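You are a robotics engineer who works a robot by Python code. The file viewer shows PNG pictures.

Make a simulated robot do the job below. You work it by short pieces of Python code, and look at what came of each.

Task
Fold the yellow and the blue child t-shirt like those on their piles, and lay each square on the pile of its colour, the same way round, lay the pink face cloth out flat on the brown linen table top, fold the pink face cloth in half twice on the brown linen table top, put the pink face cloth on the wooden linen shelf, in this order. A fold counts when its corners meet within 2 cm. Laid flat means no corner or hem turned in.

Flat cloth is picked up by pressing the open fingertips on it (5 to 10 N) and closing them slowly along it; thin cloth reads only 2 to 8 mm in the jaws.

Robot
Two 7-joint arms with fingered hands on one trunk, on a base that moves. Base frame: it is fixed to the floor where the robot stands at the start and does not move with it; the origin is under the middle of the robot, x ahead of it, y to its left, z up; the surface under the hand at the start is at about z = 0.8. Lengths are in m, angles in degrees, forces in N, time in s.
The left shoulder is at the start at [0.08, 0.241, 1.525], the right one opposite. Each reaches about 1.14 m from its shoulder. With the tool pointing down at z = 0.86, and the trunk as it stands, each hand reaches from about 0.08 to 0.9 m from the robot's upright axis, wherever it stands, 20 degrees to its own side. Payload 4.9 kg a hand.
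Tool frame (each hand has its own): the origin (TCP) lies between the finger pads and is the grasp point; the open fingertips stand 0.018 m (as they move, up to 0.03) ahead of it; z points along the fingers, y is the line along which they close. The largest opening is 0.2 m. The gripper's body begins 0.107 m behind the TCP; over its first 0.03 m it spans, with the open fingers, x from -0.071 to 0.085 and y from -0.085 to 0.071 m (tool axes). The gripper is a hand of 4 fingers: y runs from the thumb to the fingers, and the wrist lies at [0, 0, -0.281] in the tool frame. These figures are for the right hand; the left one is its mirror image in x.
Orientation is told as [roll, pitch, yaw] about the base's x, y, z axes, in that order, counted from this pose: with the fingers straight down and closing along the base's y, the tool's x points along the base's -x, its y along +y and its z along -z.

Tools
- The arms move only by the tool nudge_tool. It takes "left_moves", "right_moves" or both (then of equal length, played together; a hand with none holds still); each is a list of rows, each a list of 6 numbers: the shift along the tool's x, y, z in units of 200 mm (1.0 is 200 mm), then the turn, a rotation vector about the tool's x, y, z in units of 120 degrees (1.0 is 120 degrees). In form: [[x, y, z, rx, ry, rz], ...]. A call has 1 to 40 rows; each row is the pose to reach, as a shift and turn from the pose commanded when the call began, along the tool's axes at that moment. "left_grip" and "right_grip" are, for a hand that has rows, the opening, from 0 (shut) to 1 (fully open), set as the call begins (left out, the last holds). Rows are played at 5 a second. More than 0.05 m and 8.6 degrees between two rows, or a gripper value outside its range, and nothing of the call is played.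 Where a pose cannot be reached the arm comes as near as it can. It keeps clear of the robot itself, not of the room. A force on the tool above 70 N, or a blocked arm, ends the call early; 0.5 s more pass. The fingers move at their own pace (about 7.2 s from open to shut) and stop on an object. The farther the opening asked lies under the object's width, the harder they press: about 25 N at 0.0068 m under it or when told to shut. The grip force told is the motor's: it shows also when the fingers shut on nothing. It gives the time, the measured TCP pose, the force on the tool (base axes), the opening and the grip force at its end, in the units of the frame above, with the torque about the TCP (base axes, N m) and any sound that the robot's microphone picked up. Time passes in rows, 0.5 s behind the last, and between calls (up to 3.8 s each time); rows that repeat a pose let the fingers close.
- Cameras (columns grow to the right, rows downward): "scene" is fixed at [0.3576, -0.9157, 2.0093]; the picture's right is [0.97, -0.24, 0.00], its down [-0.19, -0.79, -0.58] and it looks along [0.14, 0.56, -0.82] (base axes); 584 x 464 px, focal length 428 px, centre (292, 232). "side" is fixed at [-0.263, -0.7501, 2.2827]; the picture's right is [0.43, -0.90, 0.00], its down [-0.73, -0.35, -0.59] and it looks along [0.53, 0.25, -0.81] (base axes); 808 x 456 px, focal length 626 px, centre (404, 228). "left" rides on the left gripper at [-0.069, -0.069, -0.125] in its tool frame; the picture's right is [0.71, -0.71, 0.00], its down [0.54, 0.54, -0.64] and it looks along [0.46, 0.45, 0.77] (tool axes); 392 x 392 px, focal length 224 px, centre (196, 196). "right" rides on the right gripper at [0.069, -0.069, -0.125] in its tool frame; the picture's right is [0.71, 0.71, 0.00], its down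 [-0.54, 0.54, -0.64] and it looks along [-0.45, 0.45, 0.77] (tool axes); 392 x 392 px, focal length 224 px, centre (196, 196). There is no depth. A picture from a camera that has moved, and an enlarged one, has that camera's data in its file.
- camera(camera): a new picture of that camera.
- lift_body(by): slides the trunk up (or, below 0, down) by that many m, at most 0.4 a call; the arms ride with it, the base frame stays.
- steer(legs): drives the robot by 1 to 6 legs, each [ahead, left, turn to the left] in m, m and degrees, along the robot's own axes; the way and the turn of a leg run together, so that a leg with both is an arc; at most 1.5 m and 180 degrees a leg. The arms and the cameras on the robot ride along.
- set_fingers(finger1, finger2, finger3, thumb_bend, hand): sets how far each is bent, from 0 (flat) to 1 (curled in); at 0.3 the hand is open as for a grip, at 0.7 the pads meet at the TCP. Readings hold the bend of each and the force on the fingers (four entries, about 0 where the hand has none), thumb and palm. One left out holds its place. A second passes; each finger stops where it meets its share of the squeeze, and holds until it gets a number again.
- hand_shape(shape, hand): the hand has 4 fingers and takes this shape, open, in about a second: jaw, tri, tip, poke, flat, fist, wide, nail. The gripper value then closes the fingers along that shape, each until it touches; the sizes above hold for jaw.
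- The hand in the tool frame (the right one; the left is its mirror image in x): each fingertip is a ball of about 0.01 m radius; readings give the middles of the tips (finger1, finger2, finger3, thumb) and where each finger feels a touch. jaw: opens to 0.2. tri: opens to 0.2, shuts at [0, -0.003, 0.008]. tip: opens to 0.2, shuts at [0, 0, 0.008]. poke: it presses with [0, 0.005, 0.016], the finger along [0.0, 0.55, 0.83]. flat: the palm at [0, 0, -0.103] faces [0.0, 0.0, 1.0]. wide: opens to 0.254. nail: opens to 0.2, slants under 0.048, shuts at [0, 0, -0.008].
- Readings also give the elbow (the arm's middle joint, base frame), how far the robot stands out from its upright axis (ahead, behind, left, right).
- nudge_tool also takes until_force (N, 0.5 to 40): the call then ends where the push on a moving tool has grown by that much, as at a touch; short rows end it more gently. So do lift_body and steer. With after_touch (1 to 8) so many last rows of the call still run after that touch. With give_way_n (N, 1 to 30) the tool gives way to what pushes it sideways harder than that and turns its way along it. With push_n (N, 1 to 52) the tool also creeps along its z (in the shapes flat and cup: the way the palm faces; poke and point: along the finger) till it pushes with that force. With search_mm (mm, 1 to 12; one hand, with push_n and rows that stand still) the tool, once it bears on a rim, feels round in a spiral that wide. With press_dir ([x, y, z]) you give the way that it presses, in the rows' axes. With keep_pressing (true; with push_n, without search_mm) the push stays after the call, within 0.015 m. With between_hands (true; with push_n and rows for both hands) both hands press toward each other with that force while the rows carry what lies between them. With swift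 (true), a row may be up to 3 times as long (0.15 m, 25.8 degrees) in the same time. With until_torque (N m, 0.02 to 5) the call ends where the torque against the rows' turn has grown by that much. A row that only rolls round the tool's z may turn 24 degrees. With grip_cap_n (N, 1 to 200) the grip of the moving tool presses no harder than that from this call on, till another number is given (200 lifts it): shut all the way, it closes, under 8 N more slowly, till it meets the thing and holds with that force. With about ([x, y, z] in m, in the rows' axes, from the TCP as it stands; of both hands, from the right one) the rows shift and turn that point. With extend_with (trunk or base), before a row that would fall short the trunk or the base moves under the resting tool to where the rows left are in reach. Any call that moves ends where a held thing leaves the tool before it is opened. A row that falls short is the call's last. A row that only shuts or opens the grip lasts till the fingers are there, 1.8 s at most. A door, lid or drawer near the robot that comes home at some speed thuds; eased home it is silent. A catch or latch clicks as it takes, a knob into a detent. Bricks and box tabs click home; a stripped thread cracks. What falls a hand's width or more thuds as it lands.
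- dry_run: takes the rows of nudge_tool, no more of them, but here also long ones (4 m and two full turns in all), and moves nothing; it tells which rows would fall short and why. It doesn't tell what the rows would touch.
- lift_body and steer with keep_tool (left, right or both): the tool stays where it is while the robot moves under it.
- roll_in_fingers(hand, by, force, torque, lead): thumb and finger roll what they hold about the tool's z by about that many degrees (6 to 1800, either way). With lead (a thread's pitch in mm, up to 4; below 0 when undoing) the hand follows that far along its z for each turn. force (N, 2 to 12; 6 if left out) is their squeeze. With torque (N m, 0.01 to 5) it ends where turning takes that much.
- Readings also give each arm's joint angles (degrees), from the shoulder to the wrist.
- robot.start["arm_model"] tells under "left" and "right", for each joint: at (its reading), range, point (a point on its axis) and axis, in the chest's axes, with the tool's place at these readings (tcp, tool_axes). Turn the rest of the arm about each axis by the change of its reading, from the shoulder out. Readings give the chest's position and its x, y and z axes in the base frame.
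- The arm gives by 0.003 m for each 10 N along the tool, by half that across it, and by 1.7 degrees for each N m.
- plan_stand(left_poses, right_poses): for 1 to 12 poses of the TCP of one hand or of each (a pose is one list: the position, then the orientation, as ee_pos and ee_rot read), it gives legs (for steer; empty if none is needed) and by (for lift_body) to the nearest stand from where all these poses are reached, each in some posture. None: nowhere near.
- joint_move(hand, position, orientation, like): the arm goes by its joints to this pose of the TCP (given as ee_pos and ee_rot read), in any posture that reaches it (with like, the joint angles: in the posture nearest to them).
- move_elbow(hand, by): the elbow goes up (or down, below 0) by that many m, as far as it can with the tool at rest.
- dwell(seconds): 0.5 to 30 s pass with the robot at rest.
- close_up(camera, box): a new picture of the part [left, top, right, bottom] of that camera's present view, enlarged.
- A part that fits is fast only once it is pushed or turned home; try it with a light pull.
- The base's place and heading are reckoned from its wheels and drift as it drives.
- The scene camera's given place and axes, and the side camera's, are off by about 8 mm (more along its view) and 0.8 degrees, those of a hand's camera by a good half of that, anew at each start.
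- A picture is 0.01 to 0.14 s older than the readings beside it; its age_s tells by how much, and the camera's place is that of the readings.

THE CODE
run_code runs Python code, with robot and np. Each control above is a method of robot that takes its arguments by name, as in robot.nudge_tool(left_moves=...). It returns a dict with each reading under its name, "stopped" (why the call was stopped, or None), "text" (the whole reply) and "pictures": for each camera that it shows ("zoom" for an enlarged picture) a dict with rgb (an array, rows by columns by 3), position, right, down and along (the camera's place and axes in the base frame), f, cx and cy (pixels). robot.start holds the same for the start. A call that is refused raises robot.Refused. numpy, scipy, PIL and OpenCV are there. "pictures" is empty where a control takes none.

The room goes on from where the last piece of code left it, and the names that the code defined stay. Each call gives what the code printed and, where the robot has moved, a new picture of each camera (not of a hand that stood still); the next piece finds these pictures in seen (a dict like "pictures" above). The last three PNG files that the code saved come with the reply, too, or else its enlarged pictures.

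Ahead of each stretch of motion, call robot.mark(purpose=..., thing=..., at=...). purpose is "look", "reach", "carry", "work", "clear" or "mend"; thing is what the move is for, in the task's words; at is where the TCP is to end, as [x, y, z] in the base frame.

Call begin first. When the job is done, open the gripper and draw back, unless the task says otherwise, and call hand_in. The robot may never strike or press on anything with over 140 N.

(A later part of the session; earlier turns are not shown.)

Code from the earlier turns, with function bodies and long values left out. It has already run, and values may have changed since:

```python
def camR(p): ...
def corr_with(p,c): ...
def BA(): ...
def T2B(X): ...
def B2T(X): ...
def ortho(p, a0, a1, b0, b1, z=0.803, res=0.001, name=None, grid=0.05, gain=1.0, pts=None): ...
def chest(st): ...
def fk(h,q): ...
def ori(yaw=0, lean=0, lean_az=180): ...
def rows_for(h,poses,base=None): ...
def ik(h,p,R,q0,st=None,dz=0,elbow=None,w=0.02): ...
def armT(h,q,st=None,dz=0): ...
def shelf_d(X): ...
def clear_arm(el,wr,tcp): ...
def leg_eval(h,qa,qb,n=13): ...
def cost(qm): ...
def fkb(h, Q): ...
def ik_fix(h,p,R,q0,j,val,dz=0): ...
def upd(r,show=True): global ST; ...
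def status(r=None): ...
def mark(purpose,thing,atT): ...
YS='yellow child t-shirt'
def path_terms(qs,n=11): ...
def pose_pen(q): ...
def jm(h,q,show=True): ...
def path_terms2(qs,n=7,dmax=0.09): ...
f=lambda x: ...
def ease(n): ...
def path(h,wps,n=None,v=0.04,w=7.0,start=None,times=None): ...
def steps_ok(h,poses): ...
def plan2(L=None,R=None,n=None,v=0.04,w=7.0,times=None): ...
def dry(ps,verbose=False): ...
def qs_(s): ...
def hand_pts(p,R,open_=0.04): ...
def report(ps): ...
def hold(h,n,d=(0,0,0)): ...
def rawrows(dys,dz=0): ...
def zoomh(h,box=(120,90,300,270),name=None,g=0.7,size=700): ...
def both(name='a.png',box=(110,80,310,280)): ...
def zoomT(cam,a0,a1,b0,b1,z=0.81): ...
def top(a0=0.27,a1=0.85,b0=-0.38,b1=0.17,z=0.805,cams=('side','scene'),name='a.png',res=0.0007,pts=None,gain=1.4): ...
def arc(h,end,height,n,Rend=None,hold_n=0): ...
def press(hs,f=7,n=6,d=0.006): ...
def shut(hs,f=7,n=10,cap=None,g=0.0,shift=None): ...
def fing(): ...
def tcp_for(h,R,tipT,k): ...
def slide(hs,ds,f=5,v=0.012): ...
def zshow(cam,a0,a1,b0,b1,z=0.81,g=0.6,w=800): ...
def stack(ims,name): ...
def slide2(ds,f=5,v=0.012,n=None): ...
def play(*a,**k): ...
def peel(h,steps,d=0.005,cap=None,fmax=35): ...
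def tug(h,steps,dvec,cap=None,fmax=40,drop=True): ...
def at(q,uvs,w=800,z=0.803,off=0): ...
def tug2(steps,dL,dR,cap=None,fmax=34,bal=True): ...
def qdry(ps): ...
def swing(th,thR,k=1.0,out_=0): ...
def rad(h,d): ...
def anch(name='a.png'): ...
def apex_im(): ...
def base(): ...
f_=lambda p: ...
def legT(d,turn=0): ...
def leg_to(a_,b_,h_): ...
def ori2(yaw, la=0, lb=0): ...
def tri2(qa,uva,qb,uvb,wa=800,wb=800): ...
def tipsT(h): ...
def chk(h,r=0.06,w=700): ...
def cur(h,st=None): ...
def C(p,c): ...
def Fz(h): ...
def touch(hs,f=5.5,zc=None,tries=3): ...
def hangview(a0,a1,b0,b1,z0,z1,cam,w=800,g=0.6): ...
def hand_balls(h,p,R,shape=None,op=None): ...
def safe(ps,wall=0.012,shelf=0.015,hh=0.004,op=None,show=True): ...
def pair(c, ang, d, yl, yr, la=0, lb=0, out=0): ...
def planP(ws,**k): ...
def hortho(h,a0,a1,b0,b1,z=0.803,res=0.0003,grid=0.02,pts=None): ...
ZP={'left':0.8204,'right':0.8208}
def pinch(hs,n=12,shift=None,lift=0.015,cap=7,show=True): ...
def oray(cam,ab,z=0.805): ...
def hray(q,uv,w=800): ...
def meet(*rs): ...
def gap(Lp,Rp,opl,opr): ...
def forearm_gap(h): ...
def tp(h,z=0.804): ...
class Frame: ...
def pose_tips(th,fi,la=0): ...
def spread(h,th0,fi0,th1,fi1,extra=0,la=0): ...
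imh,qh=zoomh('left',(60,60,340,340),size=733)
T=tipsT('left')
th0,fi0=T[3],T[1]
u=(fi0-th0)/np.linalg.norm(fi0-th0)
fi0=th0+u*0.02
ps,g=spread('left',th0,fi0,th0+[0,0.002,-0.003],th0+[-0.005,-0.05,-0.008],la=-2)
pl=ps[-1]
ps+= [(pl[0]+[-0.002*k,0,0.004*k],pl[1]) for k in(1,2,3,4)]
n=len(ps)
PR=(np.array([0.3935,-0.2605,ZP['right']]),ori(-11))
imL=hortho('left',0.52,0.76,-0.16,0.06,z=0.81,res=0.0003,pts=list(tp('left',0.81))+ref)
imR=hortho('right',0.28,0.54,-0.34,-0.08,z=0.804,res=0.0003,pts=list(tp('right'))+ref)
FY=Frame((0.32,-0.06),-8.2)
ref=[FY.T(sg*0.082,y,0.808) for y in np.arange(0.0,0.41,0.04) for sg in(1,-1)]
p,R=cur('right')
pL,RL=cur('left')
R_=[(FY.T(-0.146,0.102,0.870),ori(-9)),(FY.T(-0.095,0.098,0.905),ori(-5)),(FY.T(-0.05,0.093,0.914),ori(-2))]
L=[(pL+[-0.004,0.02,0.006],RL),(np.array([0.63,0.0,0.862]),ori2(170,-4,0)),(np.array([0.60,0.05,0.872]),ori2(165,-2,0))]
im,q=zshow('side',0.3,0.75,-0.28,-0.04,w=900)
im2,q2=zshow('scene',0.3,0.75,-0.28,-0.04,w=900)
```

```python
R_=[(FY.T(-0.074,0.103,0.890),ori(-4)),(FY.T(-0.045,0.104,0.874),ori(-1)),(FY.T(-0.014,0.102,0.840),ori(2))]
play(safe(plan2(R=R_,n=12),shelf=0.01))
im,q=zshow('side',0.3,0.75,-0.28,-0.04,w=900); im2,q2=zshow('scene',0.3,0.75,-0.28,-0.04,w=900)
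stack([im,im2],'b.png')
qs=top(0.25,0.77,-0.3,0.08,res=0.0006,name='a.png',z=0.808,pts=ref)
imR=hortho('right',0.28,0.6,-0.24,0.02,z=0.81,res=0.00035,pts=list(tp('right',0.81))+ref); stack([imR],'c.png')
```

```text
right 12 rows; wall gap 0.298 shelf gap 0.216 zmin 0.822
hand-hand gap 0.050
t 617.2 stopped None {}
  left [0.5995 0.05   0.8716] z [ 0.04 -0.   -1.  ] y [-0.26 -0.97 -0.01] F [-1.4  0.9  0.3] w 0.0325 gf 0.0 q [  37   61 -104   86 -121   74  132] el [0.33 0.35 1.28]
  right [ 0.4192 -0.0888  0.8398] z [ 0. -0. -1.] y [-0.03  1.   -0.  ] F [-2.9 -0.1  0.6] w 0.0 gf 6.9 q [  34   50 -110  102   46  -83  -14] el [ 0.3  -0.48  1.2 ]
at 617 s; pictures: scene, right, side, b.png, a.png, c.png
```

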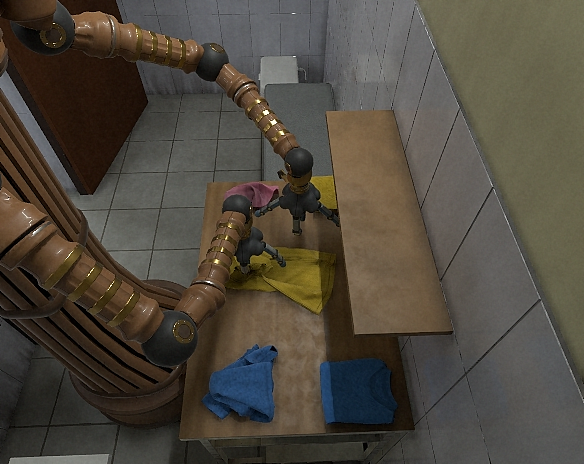

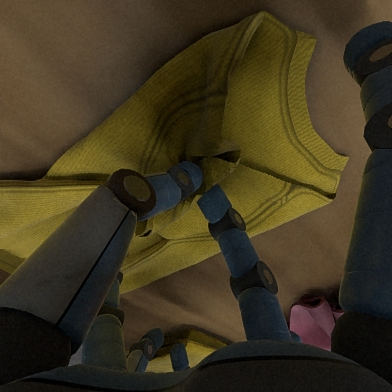

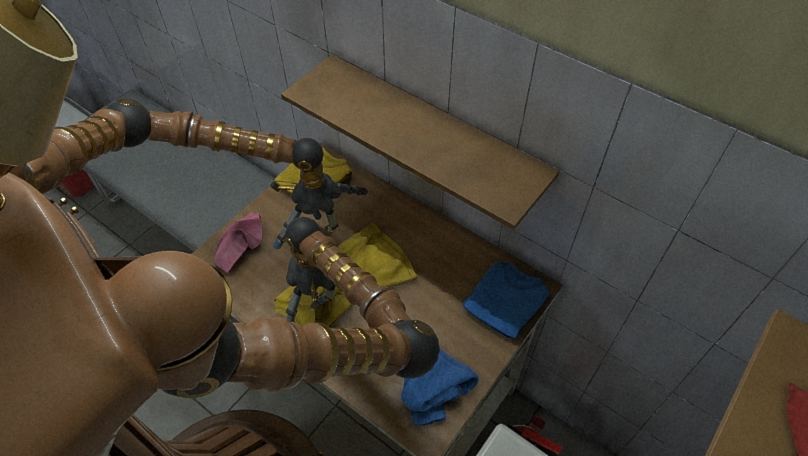

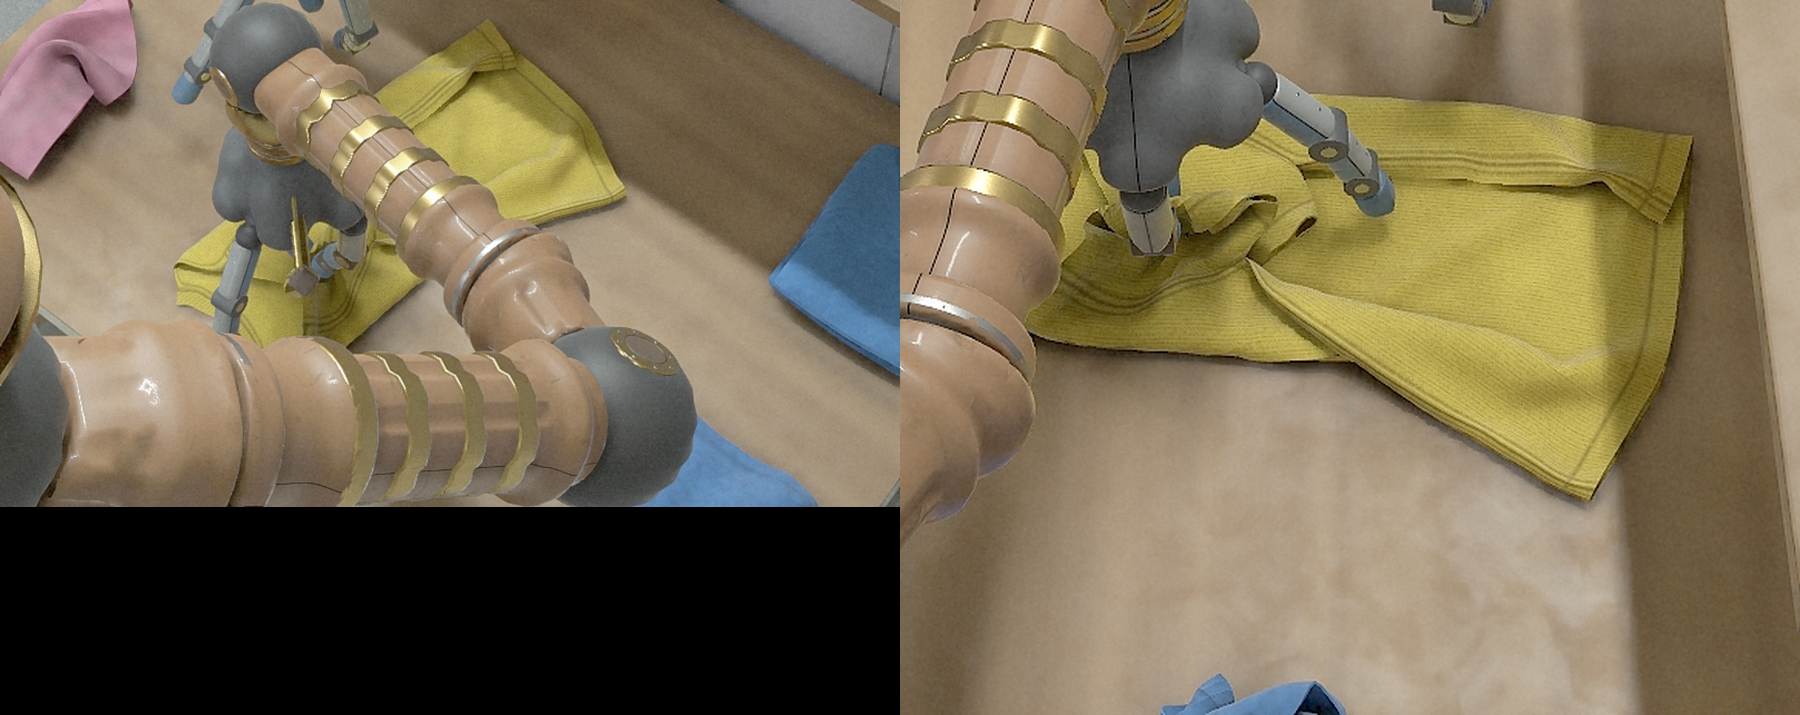

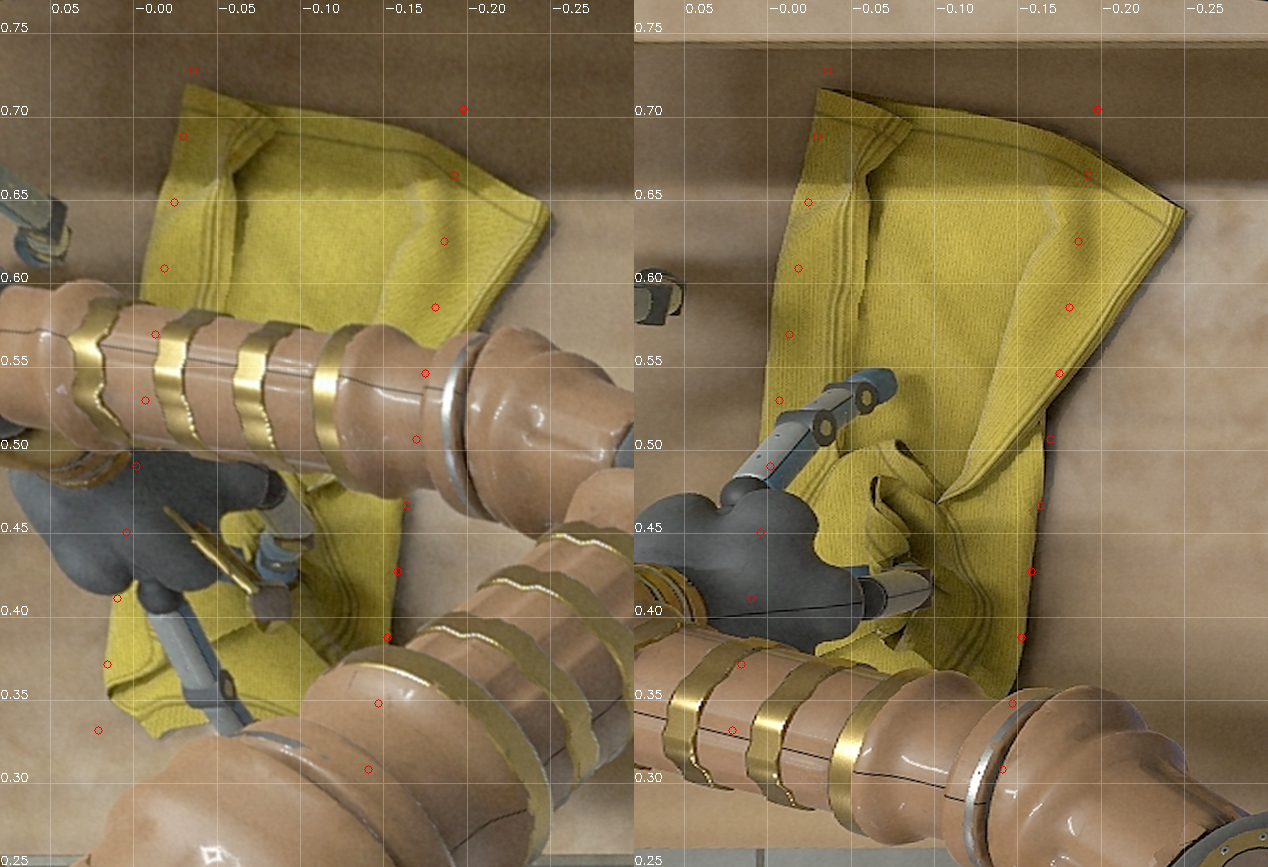

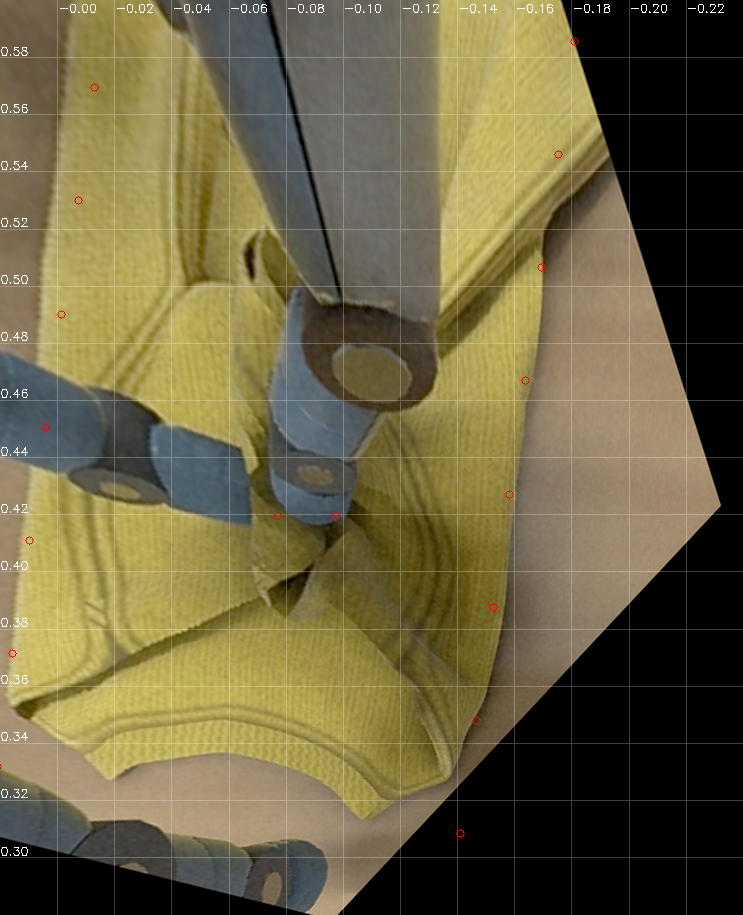

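```python
mark('clear',YS,FY.T(-0.03,0.10,0.856))
p,R=cur('right')
ps=[(FY.T(-0.016,0.102,0.837),R)]*4+[(FY.T(-0.016-0.012*k/4,0.102,0.837+0.02*k/4),R) for k in(1,2,3,4)]
play({'right':ps},rg_=0.14)
imR=hortho('right',0.28,0.56,-0.22,0.03,z=0.813,res=0.0003,pts=list(tp('right',0.813))+ref)
im2,q2=zshow('scene',0.3,0.55,-0.18,0.02,w=900)
stack([imR,im2],'a.png')
```

```text
t 619.1 stopped None {}
  left [0.5995 0.0499 0.8716] z [ 0.04 -0.   -1.  ] y [-0.26 -0.97 -0.01] F [-1.5  1.   0.3] w 0.0325 gf 0.0 q [  37   61 -104   86 -121   74  132] el [0.33 0.35 1.28]
  right [ 0.4174 -0.1019  0.8572] z [ 0. -0. -1.] y [-0.03  1.   -0.  ] F [-1.7  1.6  0.4] w 0.0287 gf 0.1 q [  36   51 -110  105   46  -84  -14] el [ 0.3  -0.5   1.21]
at 619 s; pictures: scene, right, side, a.png
```

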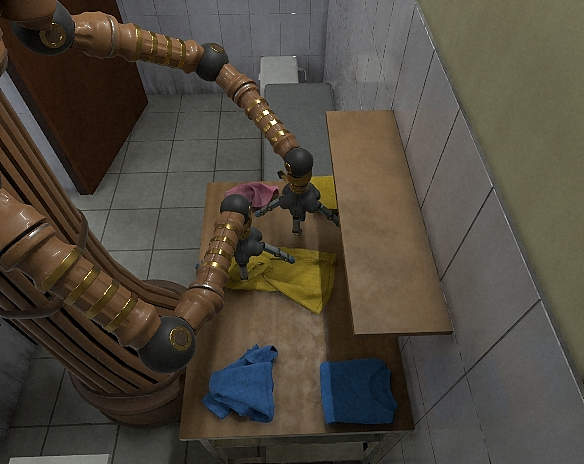

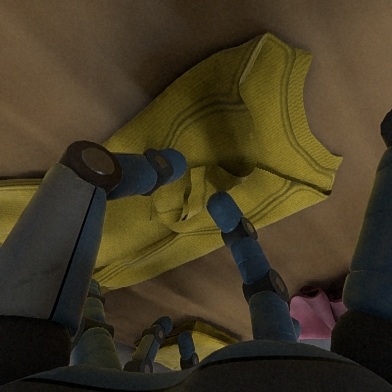

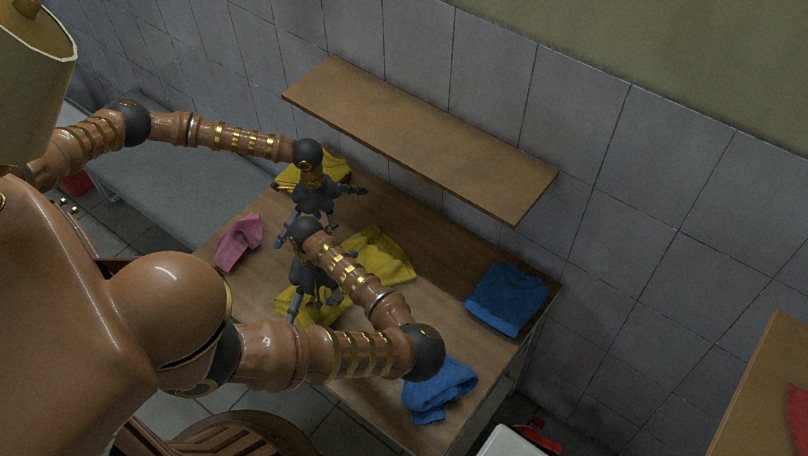

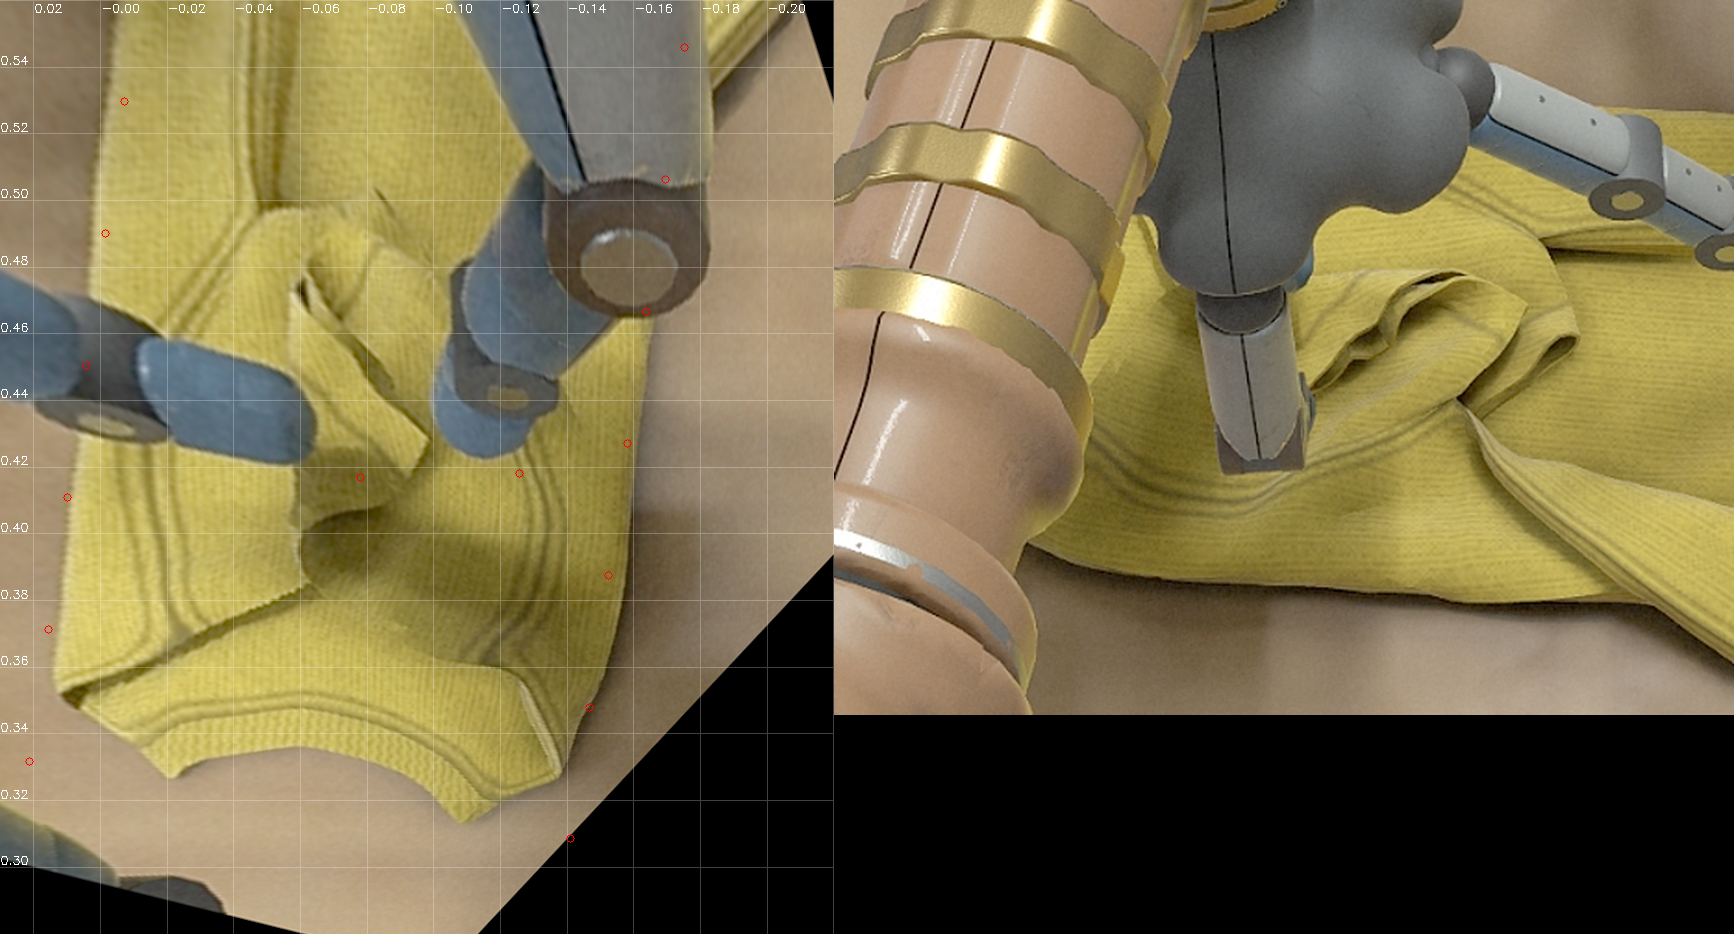

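```python
th0=np.array([0.410,-0.1455,0.8120]); u=np.array([0.22,0.95,0.22]); u/=np.linalg.norm(u); fi0=th0+u*0.041
P0=pose_tips(th0,fi0); print(fi0)
mark('work',YS,P0[0])
play(safe(plan2(R=[(P0[0]+[0,-0.004,0.022],P0[1]),P0],n=7)),rg_=0.105)
ps,g=spread('right',th0,fi0,th0,[0.428,-0.022,0.8215])
play(safe({'right':ps},op=0.11),rg_=g)
fing(); print(tipsT('right').round(4))
imR=hortho('right',0.28,0.56,-0.22,0.03,z=0.813,res=0.0003,pts=list(tp('right',0.813))+ref)
im2,q2=zshow('scene',0.3,0.55,-0.18,0.02,w=900)
stack([imR,im2],'a.png')
```

```text
[ 0.41902316 -0.10653636  0.82102316]
right 7 rows; wall gap 0.300 shelf gap 0.219 zmin 0.801
hand-hand gap 0.069
t 621.1 stopped None {}
  left [0.5993 0.0497 0.8718] z [ 0.04 -0.   -1.  ] y [-0.26 -0.97 -0.01] F [-0.7  1.   0.1] w 0.0325 gf 0.1 q [  37   61 -104   86 -121   74  132] el [0.33 0.35 1.28]
  right [ 0.4135 -0.1281  0.8256] z [ 0.04  0.21 -0.98] y [0.21 0.95 0.22] F [-1.1 -0.3  4.9] w 0.0206 gf 0.2 q [  54   46 -117  107   42  -72  -11] el [ 0.21 -0.56  1.18]
right 15 rows; wall gap 0.300 shelf gap 0.226 zmin 0.794
hand-hand gap 0.064
t 624.6 stopped None {}
  left [0.5993 0.0498 0.8718] z [ 0.04 -0.   -1.  ] y [-0.26 -0.97 -0.01] F [-0.7  1.2  0.1] w 0.0325 gf 0.1 q [  37   61 -104   86 -121   74  132] el [0.33 0.35 1.28]
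  right [ 0.4194 -0.0851  0.8256] z [ 0.01  0.06 -1.  ] y [0.15 0.99 0.06] F [-1.8 -2.6  8.3] w 0.1044 gf 0.1 q [  38   45 -110  101   42  -81   -8] el [ 0.27 -0.49  1.18]
  left ff [0.0, 0.1, 0.1, 0.0, 0.0, 0.1] tips [[-146, -1, -13], [0, 26, 9], [146, 0, -13], [0, -26, 8]]
  right ff [0.1, 0.0, 0.0, 0.0, 0.0, 0.0] tips [[147, 0, -13], [0, 62, 8], [-146, 0, -13], [0, -61, 8]]
[[ 0.2742 -0.0644  0.8381]
 [ 0.4289 -0.0236  0.8218]
 [ 0.5641 -0.1072  0.8388]
 [ 0.4104 -0.1445  0.814 ]]
at 625 s; pictures: scene, right, side, a.png
```

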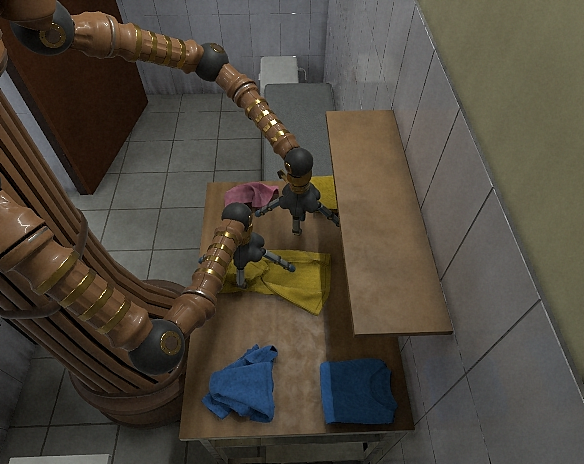

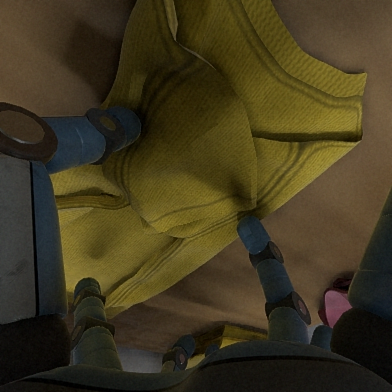

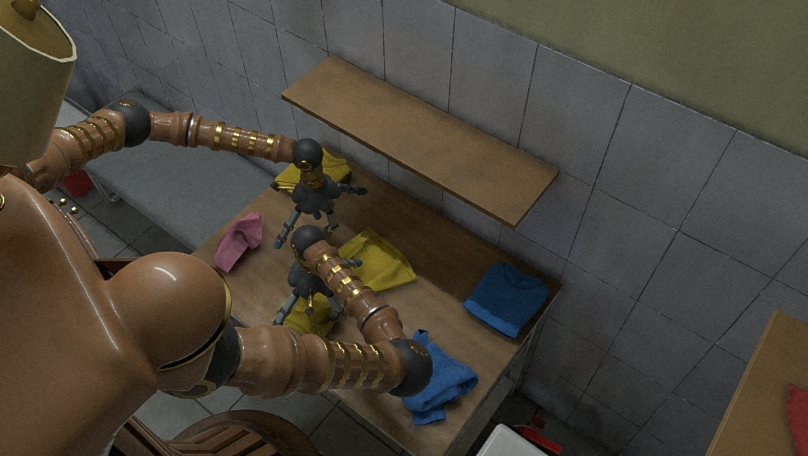

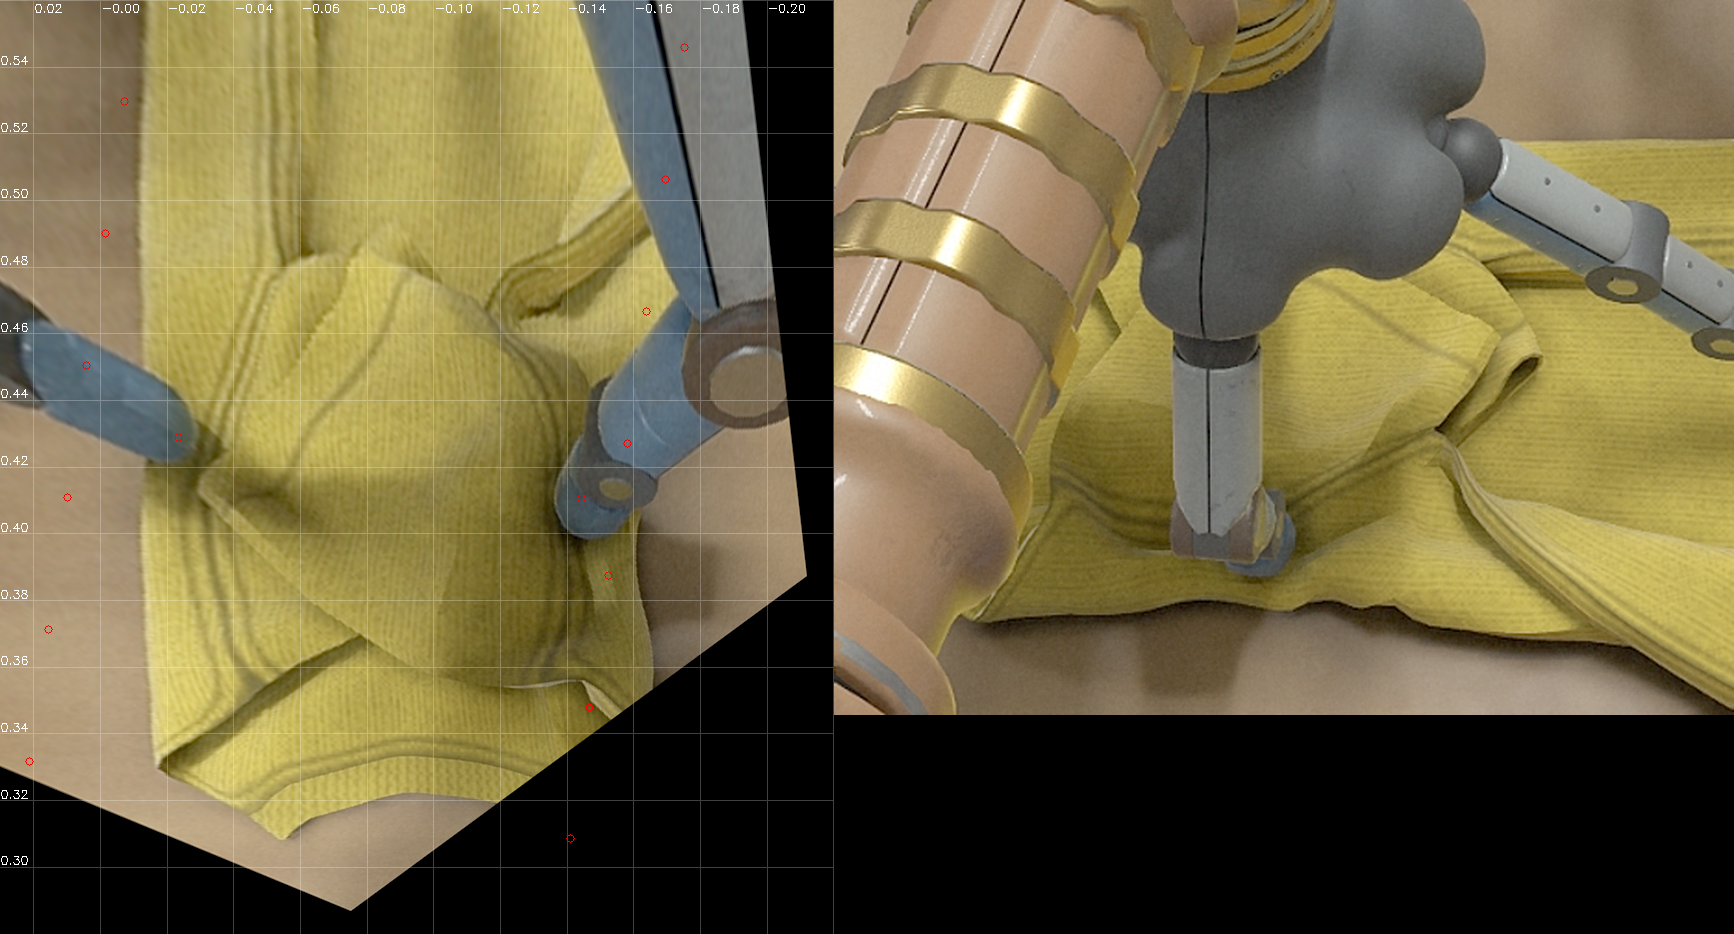

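```python
qs=top(0.25,0.77,-0.3,0.08,res=0.0006,name='a.png',z=0.808,pts=ref)
im,q=zoomh('right',(40,0,392,300),'b.png',size=1000)
```

```text
at 625 s; pictures: a.png, b.png
```

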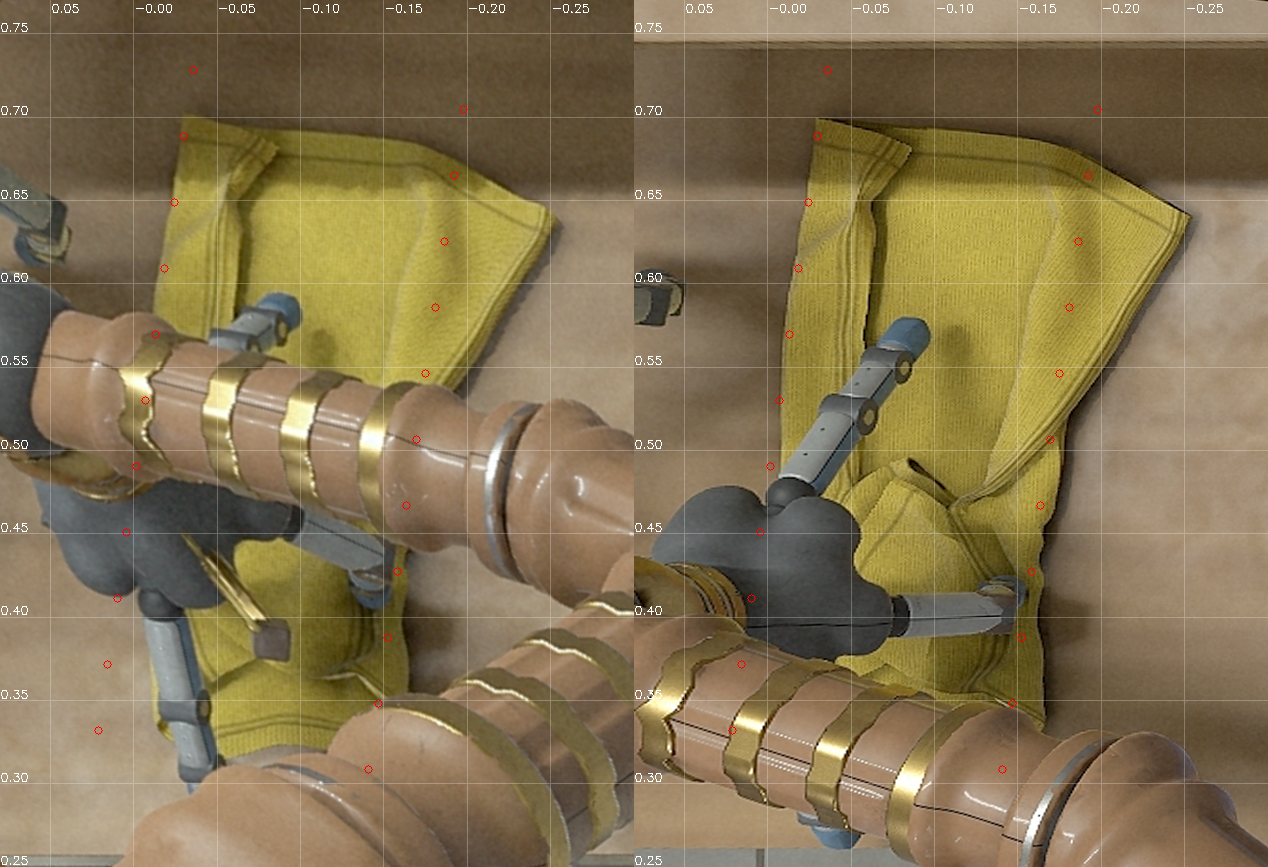

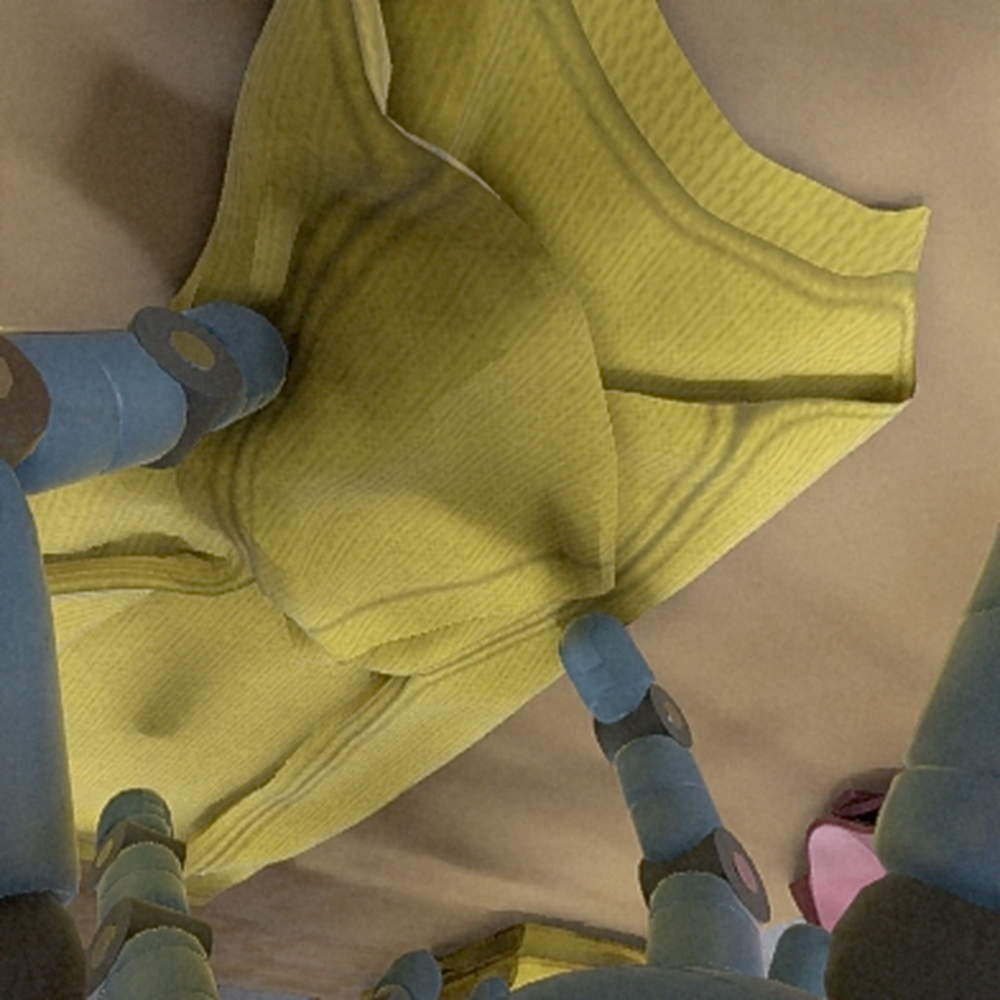

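```python
p,R=cur('right')
mark('mend',YS,p+[-0.004,-0.021,0])
play(plan2(R=[(np.r_[p[:2]+[-0.004,-0.021],0.8250],R)],n=6))
imR=hortho('right',0.28,0.56,-0.22,0.03,z=0.81,res=0.0003,pts=list(tp('right',0.81)))
im2,q2=zshow('scene',0.3,0.55,-0.2,0.0,w=900)
stack([imR,im2],'a.png')
```

```text
t 626.1 stopped None {}
  left [0.5993 0.0502 0.8716] z [ 0.04 -0.   -1.  ] y [-0.26 -0.97 -0.01] F [-0.8  1.3  0.1] w 0.0325 gf 0.0 q [  37   61 -104   86 -121   74  132] el [0.33 0.35 1.28]
  right [ 0.4157 -0.1039  0.8255] z [ 0.01  0.06 -1.  ] y [0.15 0.99 0.07] F [-0.8  4.4  8.4] w 0.1054 gf 0.1 q [  42   46 -112  103   42  -80   -8] el [ 0.26 -0.51  1.18]
at 626 s; pictures: scene, right, side, a.png
```

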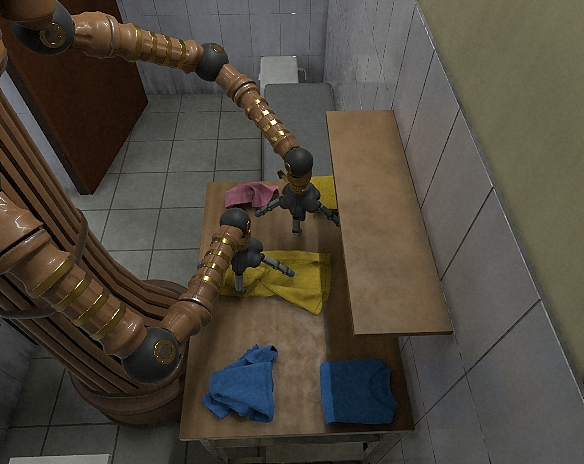

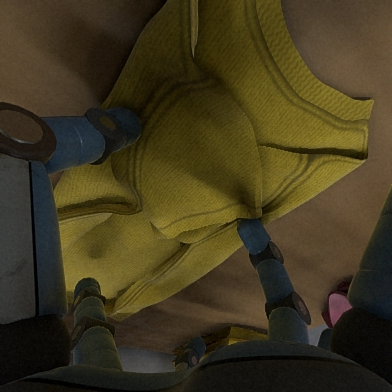

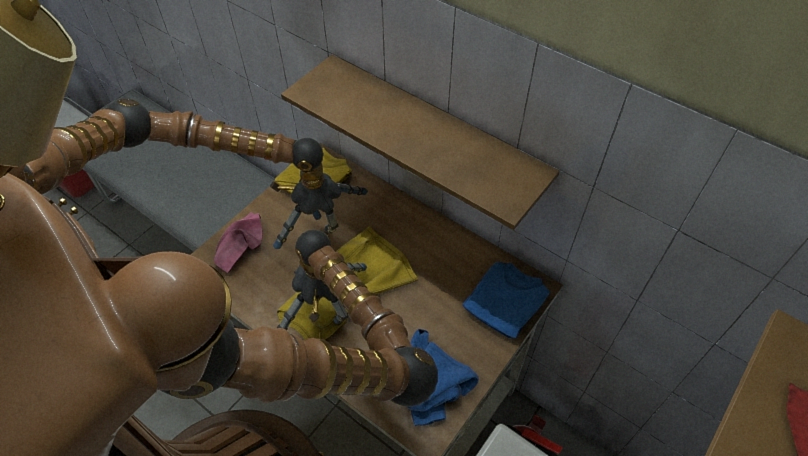

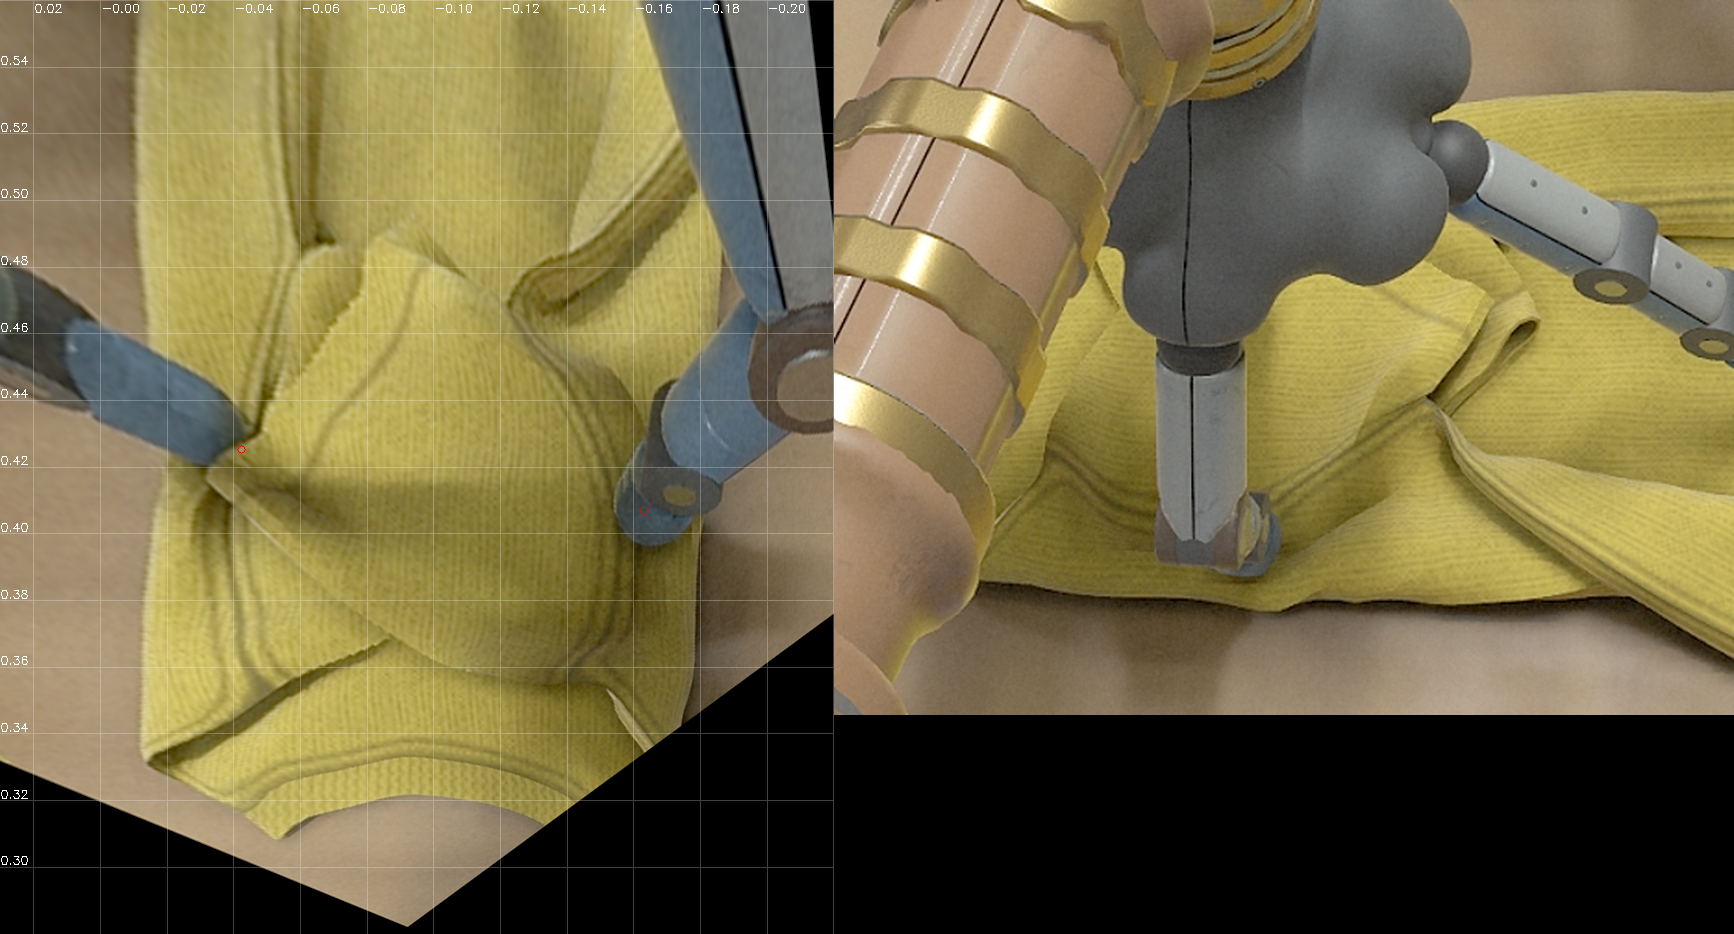

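```python
p,R=cur('right')
R_=[(p+[0,0.001,0.005],R),(p+[0.002,0.014,0.014],R),(p+[0.01,0.012,0.036],R),(np.array([0.50,-0.165,0.872]),ori2(-25,0,-3)),(np.array([0.565,-0.205,0.862]),ori2(-35,0,-4))]
mark('reach',YS,[0.565,-0.205,0.862])
play(safe(plan2(R=R_,n=14,times=[0.12,0.25,0.4,0.75,1]),op=0.11),rg_=0.35)
qs=top(0.25,0.77,-0.3,0.08,res=0.0006,name='a.png',z=0.808)
imh,qh=zoomh('right',(60,40,340,320),size=800); qh=C(qh,'right')
im2,q2=zshow('scene',0.45,0.70,-0.28,-0.1,w=800); im,q=zshow('side',0.45,0.70,-0.28,-0.1,w=800)
stack([imh,im2],'b.png')
```

```text
right 14 rows; wall gap 0.178 shelf gap 0.072 zmin 0.805
hand-hand gap 0.049
t 627.7 stopped stopped in row 7 (right hand): the held thing left the tool; the commanded pose is now the measured one {}
  left [0.5996 0.0499 0.8716] z [ 0.04 -0.   -1.  ] y [-0.26 -0.97 -0.01] F [-0.6  1.2  0.1] w 0.0325 gf 0.0 q [  37   61 -104   86 -121   74  132] el [0.33 0.35 1.28]
  right [ 0.4273 -0.0948  0.8592] z [ 0.02  0.08 -1.  ] y [0.17 0.98 0.08] F [-2.6  1.9 -1.7] w 0.0686 gf 0.0 q [  40   47 -108  105   44  -83   -7] el [ 0.27 -0.51  1.19]
Traceback (most recent call last):
  File "code217", line 4, in <module>
    play(safe(plan2(R=R_,n=14,times=[0.12,0.25,0.4,0.75,1]),op=0.11),rg_=0.35)
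    ~~~~^^^^^^^^^^^^^^^^^^^^^^^^^^^^^^^^^^^^^^^^^^^^^^^^^^^^^^^^^^^^^^^^^^^^^^
  File "code76", line 4, in play
    if r['stopped'] and not k.get('until_force'): raise RuntimeError('stopped: '+r['stopped'])
                                                  ^^^^^^^^^^^^^^^^^^^^^^^^^^^^^^^^^^^^^^^^^^^^
RuntimeError: stopped: stopped in row 7 (right hand): the held thing left the tool; the commanded pose is now the measured one
at 628 s; pictures: scene, right, side
```

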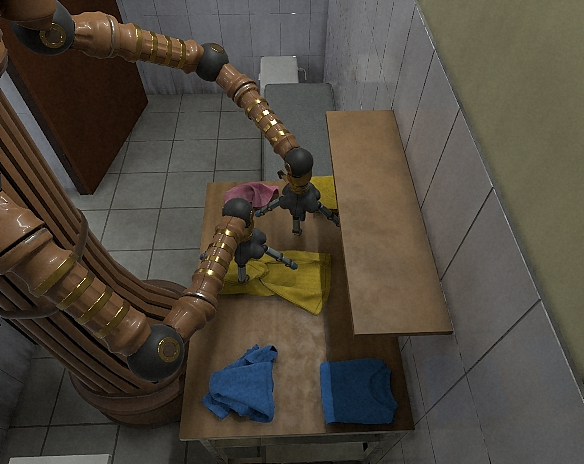

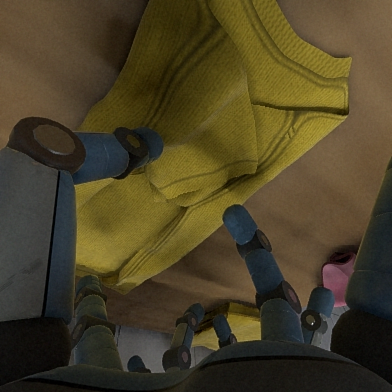

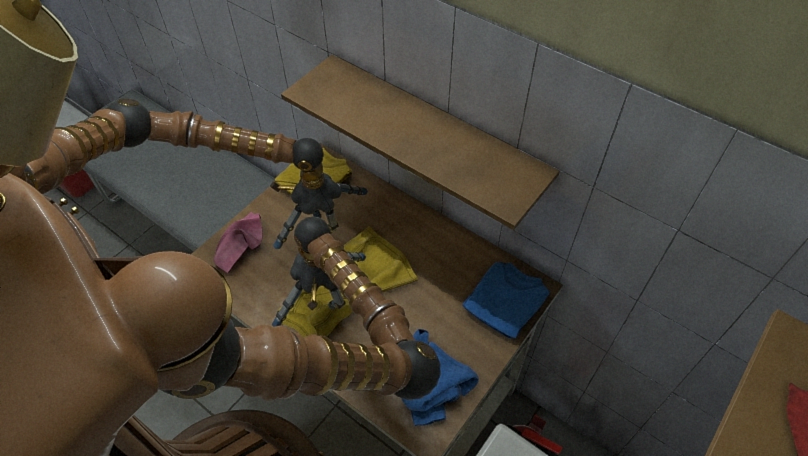

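```python
R_=[(np.array([0.50,-0.16,0.872]),ori2(-25,0,-3)),(np.array([0.565,-0.205,0.862]),ori2(-35,0,-4))]
play(safe(plan2(R=R_,n=9),op=0.07),rg_=0.35)
qs=top(0.25,0.77,-0.3,0.08,res=0.0006,name='a.png',z=0.808)
imh,qh=zoomh('right',(60,40,340,320),size=800); qh=C(qh,'right')
im2,q2=zshow('scene',0.45,0.70,-0.28,-0.1,w=800); im,q=zshow('side',0.45,0.70,-0.28,-0.1,w=800)
stack([imh,im2],'b.png')
imR=hortho('right',0.42,0.72,-0.3,-0.04,z=0.806,res=0.0003,pts=list(tp('right',0.806))); stack([imR],'c.png')
```

```text
right 9 rows; wall gap 0.178 shelf gap 0.072 zmin 0.841
hand-hand gap 0.053
t 629.9 stopped None {}
  left [0.5994 0.0497 0.8716] z [ 0.04 -0.   -1.  ] y [-0.26 -0.97 -0.01] F [-0.6  0.7  0.7] w 0.0325 gf 0.0 q [  37   61 -104   86 -121   74  132] el [0.33 0.35 1.28]
  right [ 0.5649 -0.2046  0.8621] z [ 0.    0.07 -1.  ] y [0.57 0.82 0.06] F [-1.8 -0.9  0. ] w 0.0688 gf 0.0 q [ 43  49 -96  90  51 -82  -5] el [ 0.28 -0.53  1.2 ]
at 630 s; pictures: scene, right, side, a.png, b.png, c.png
```

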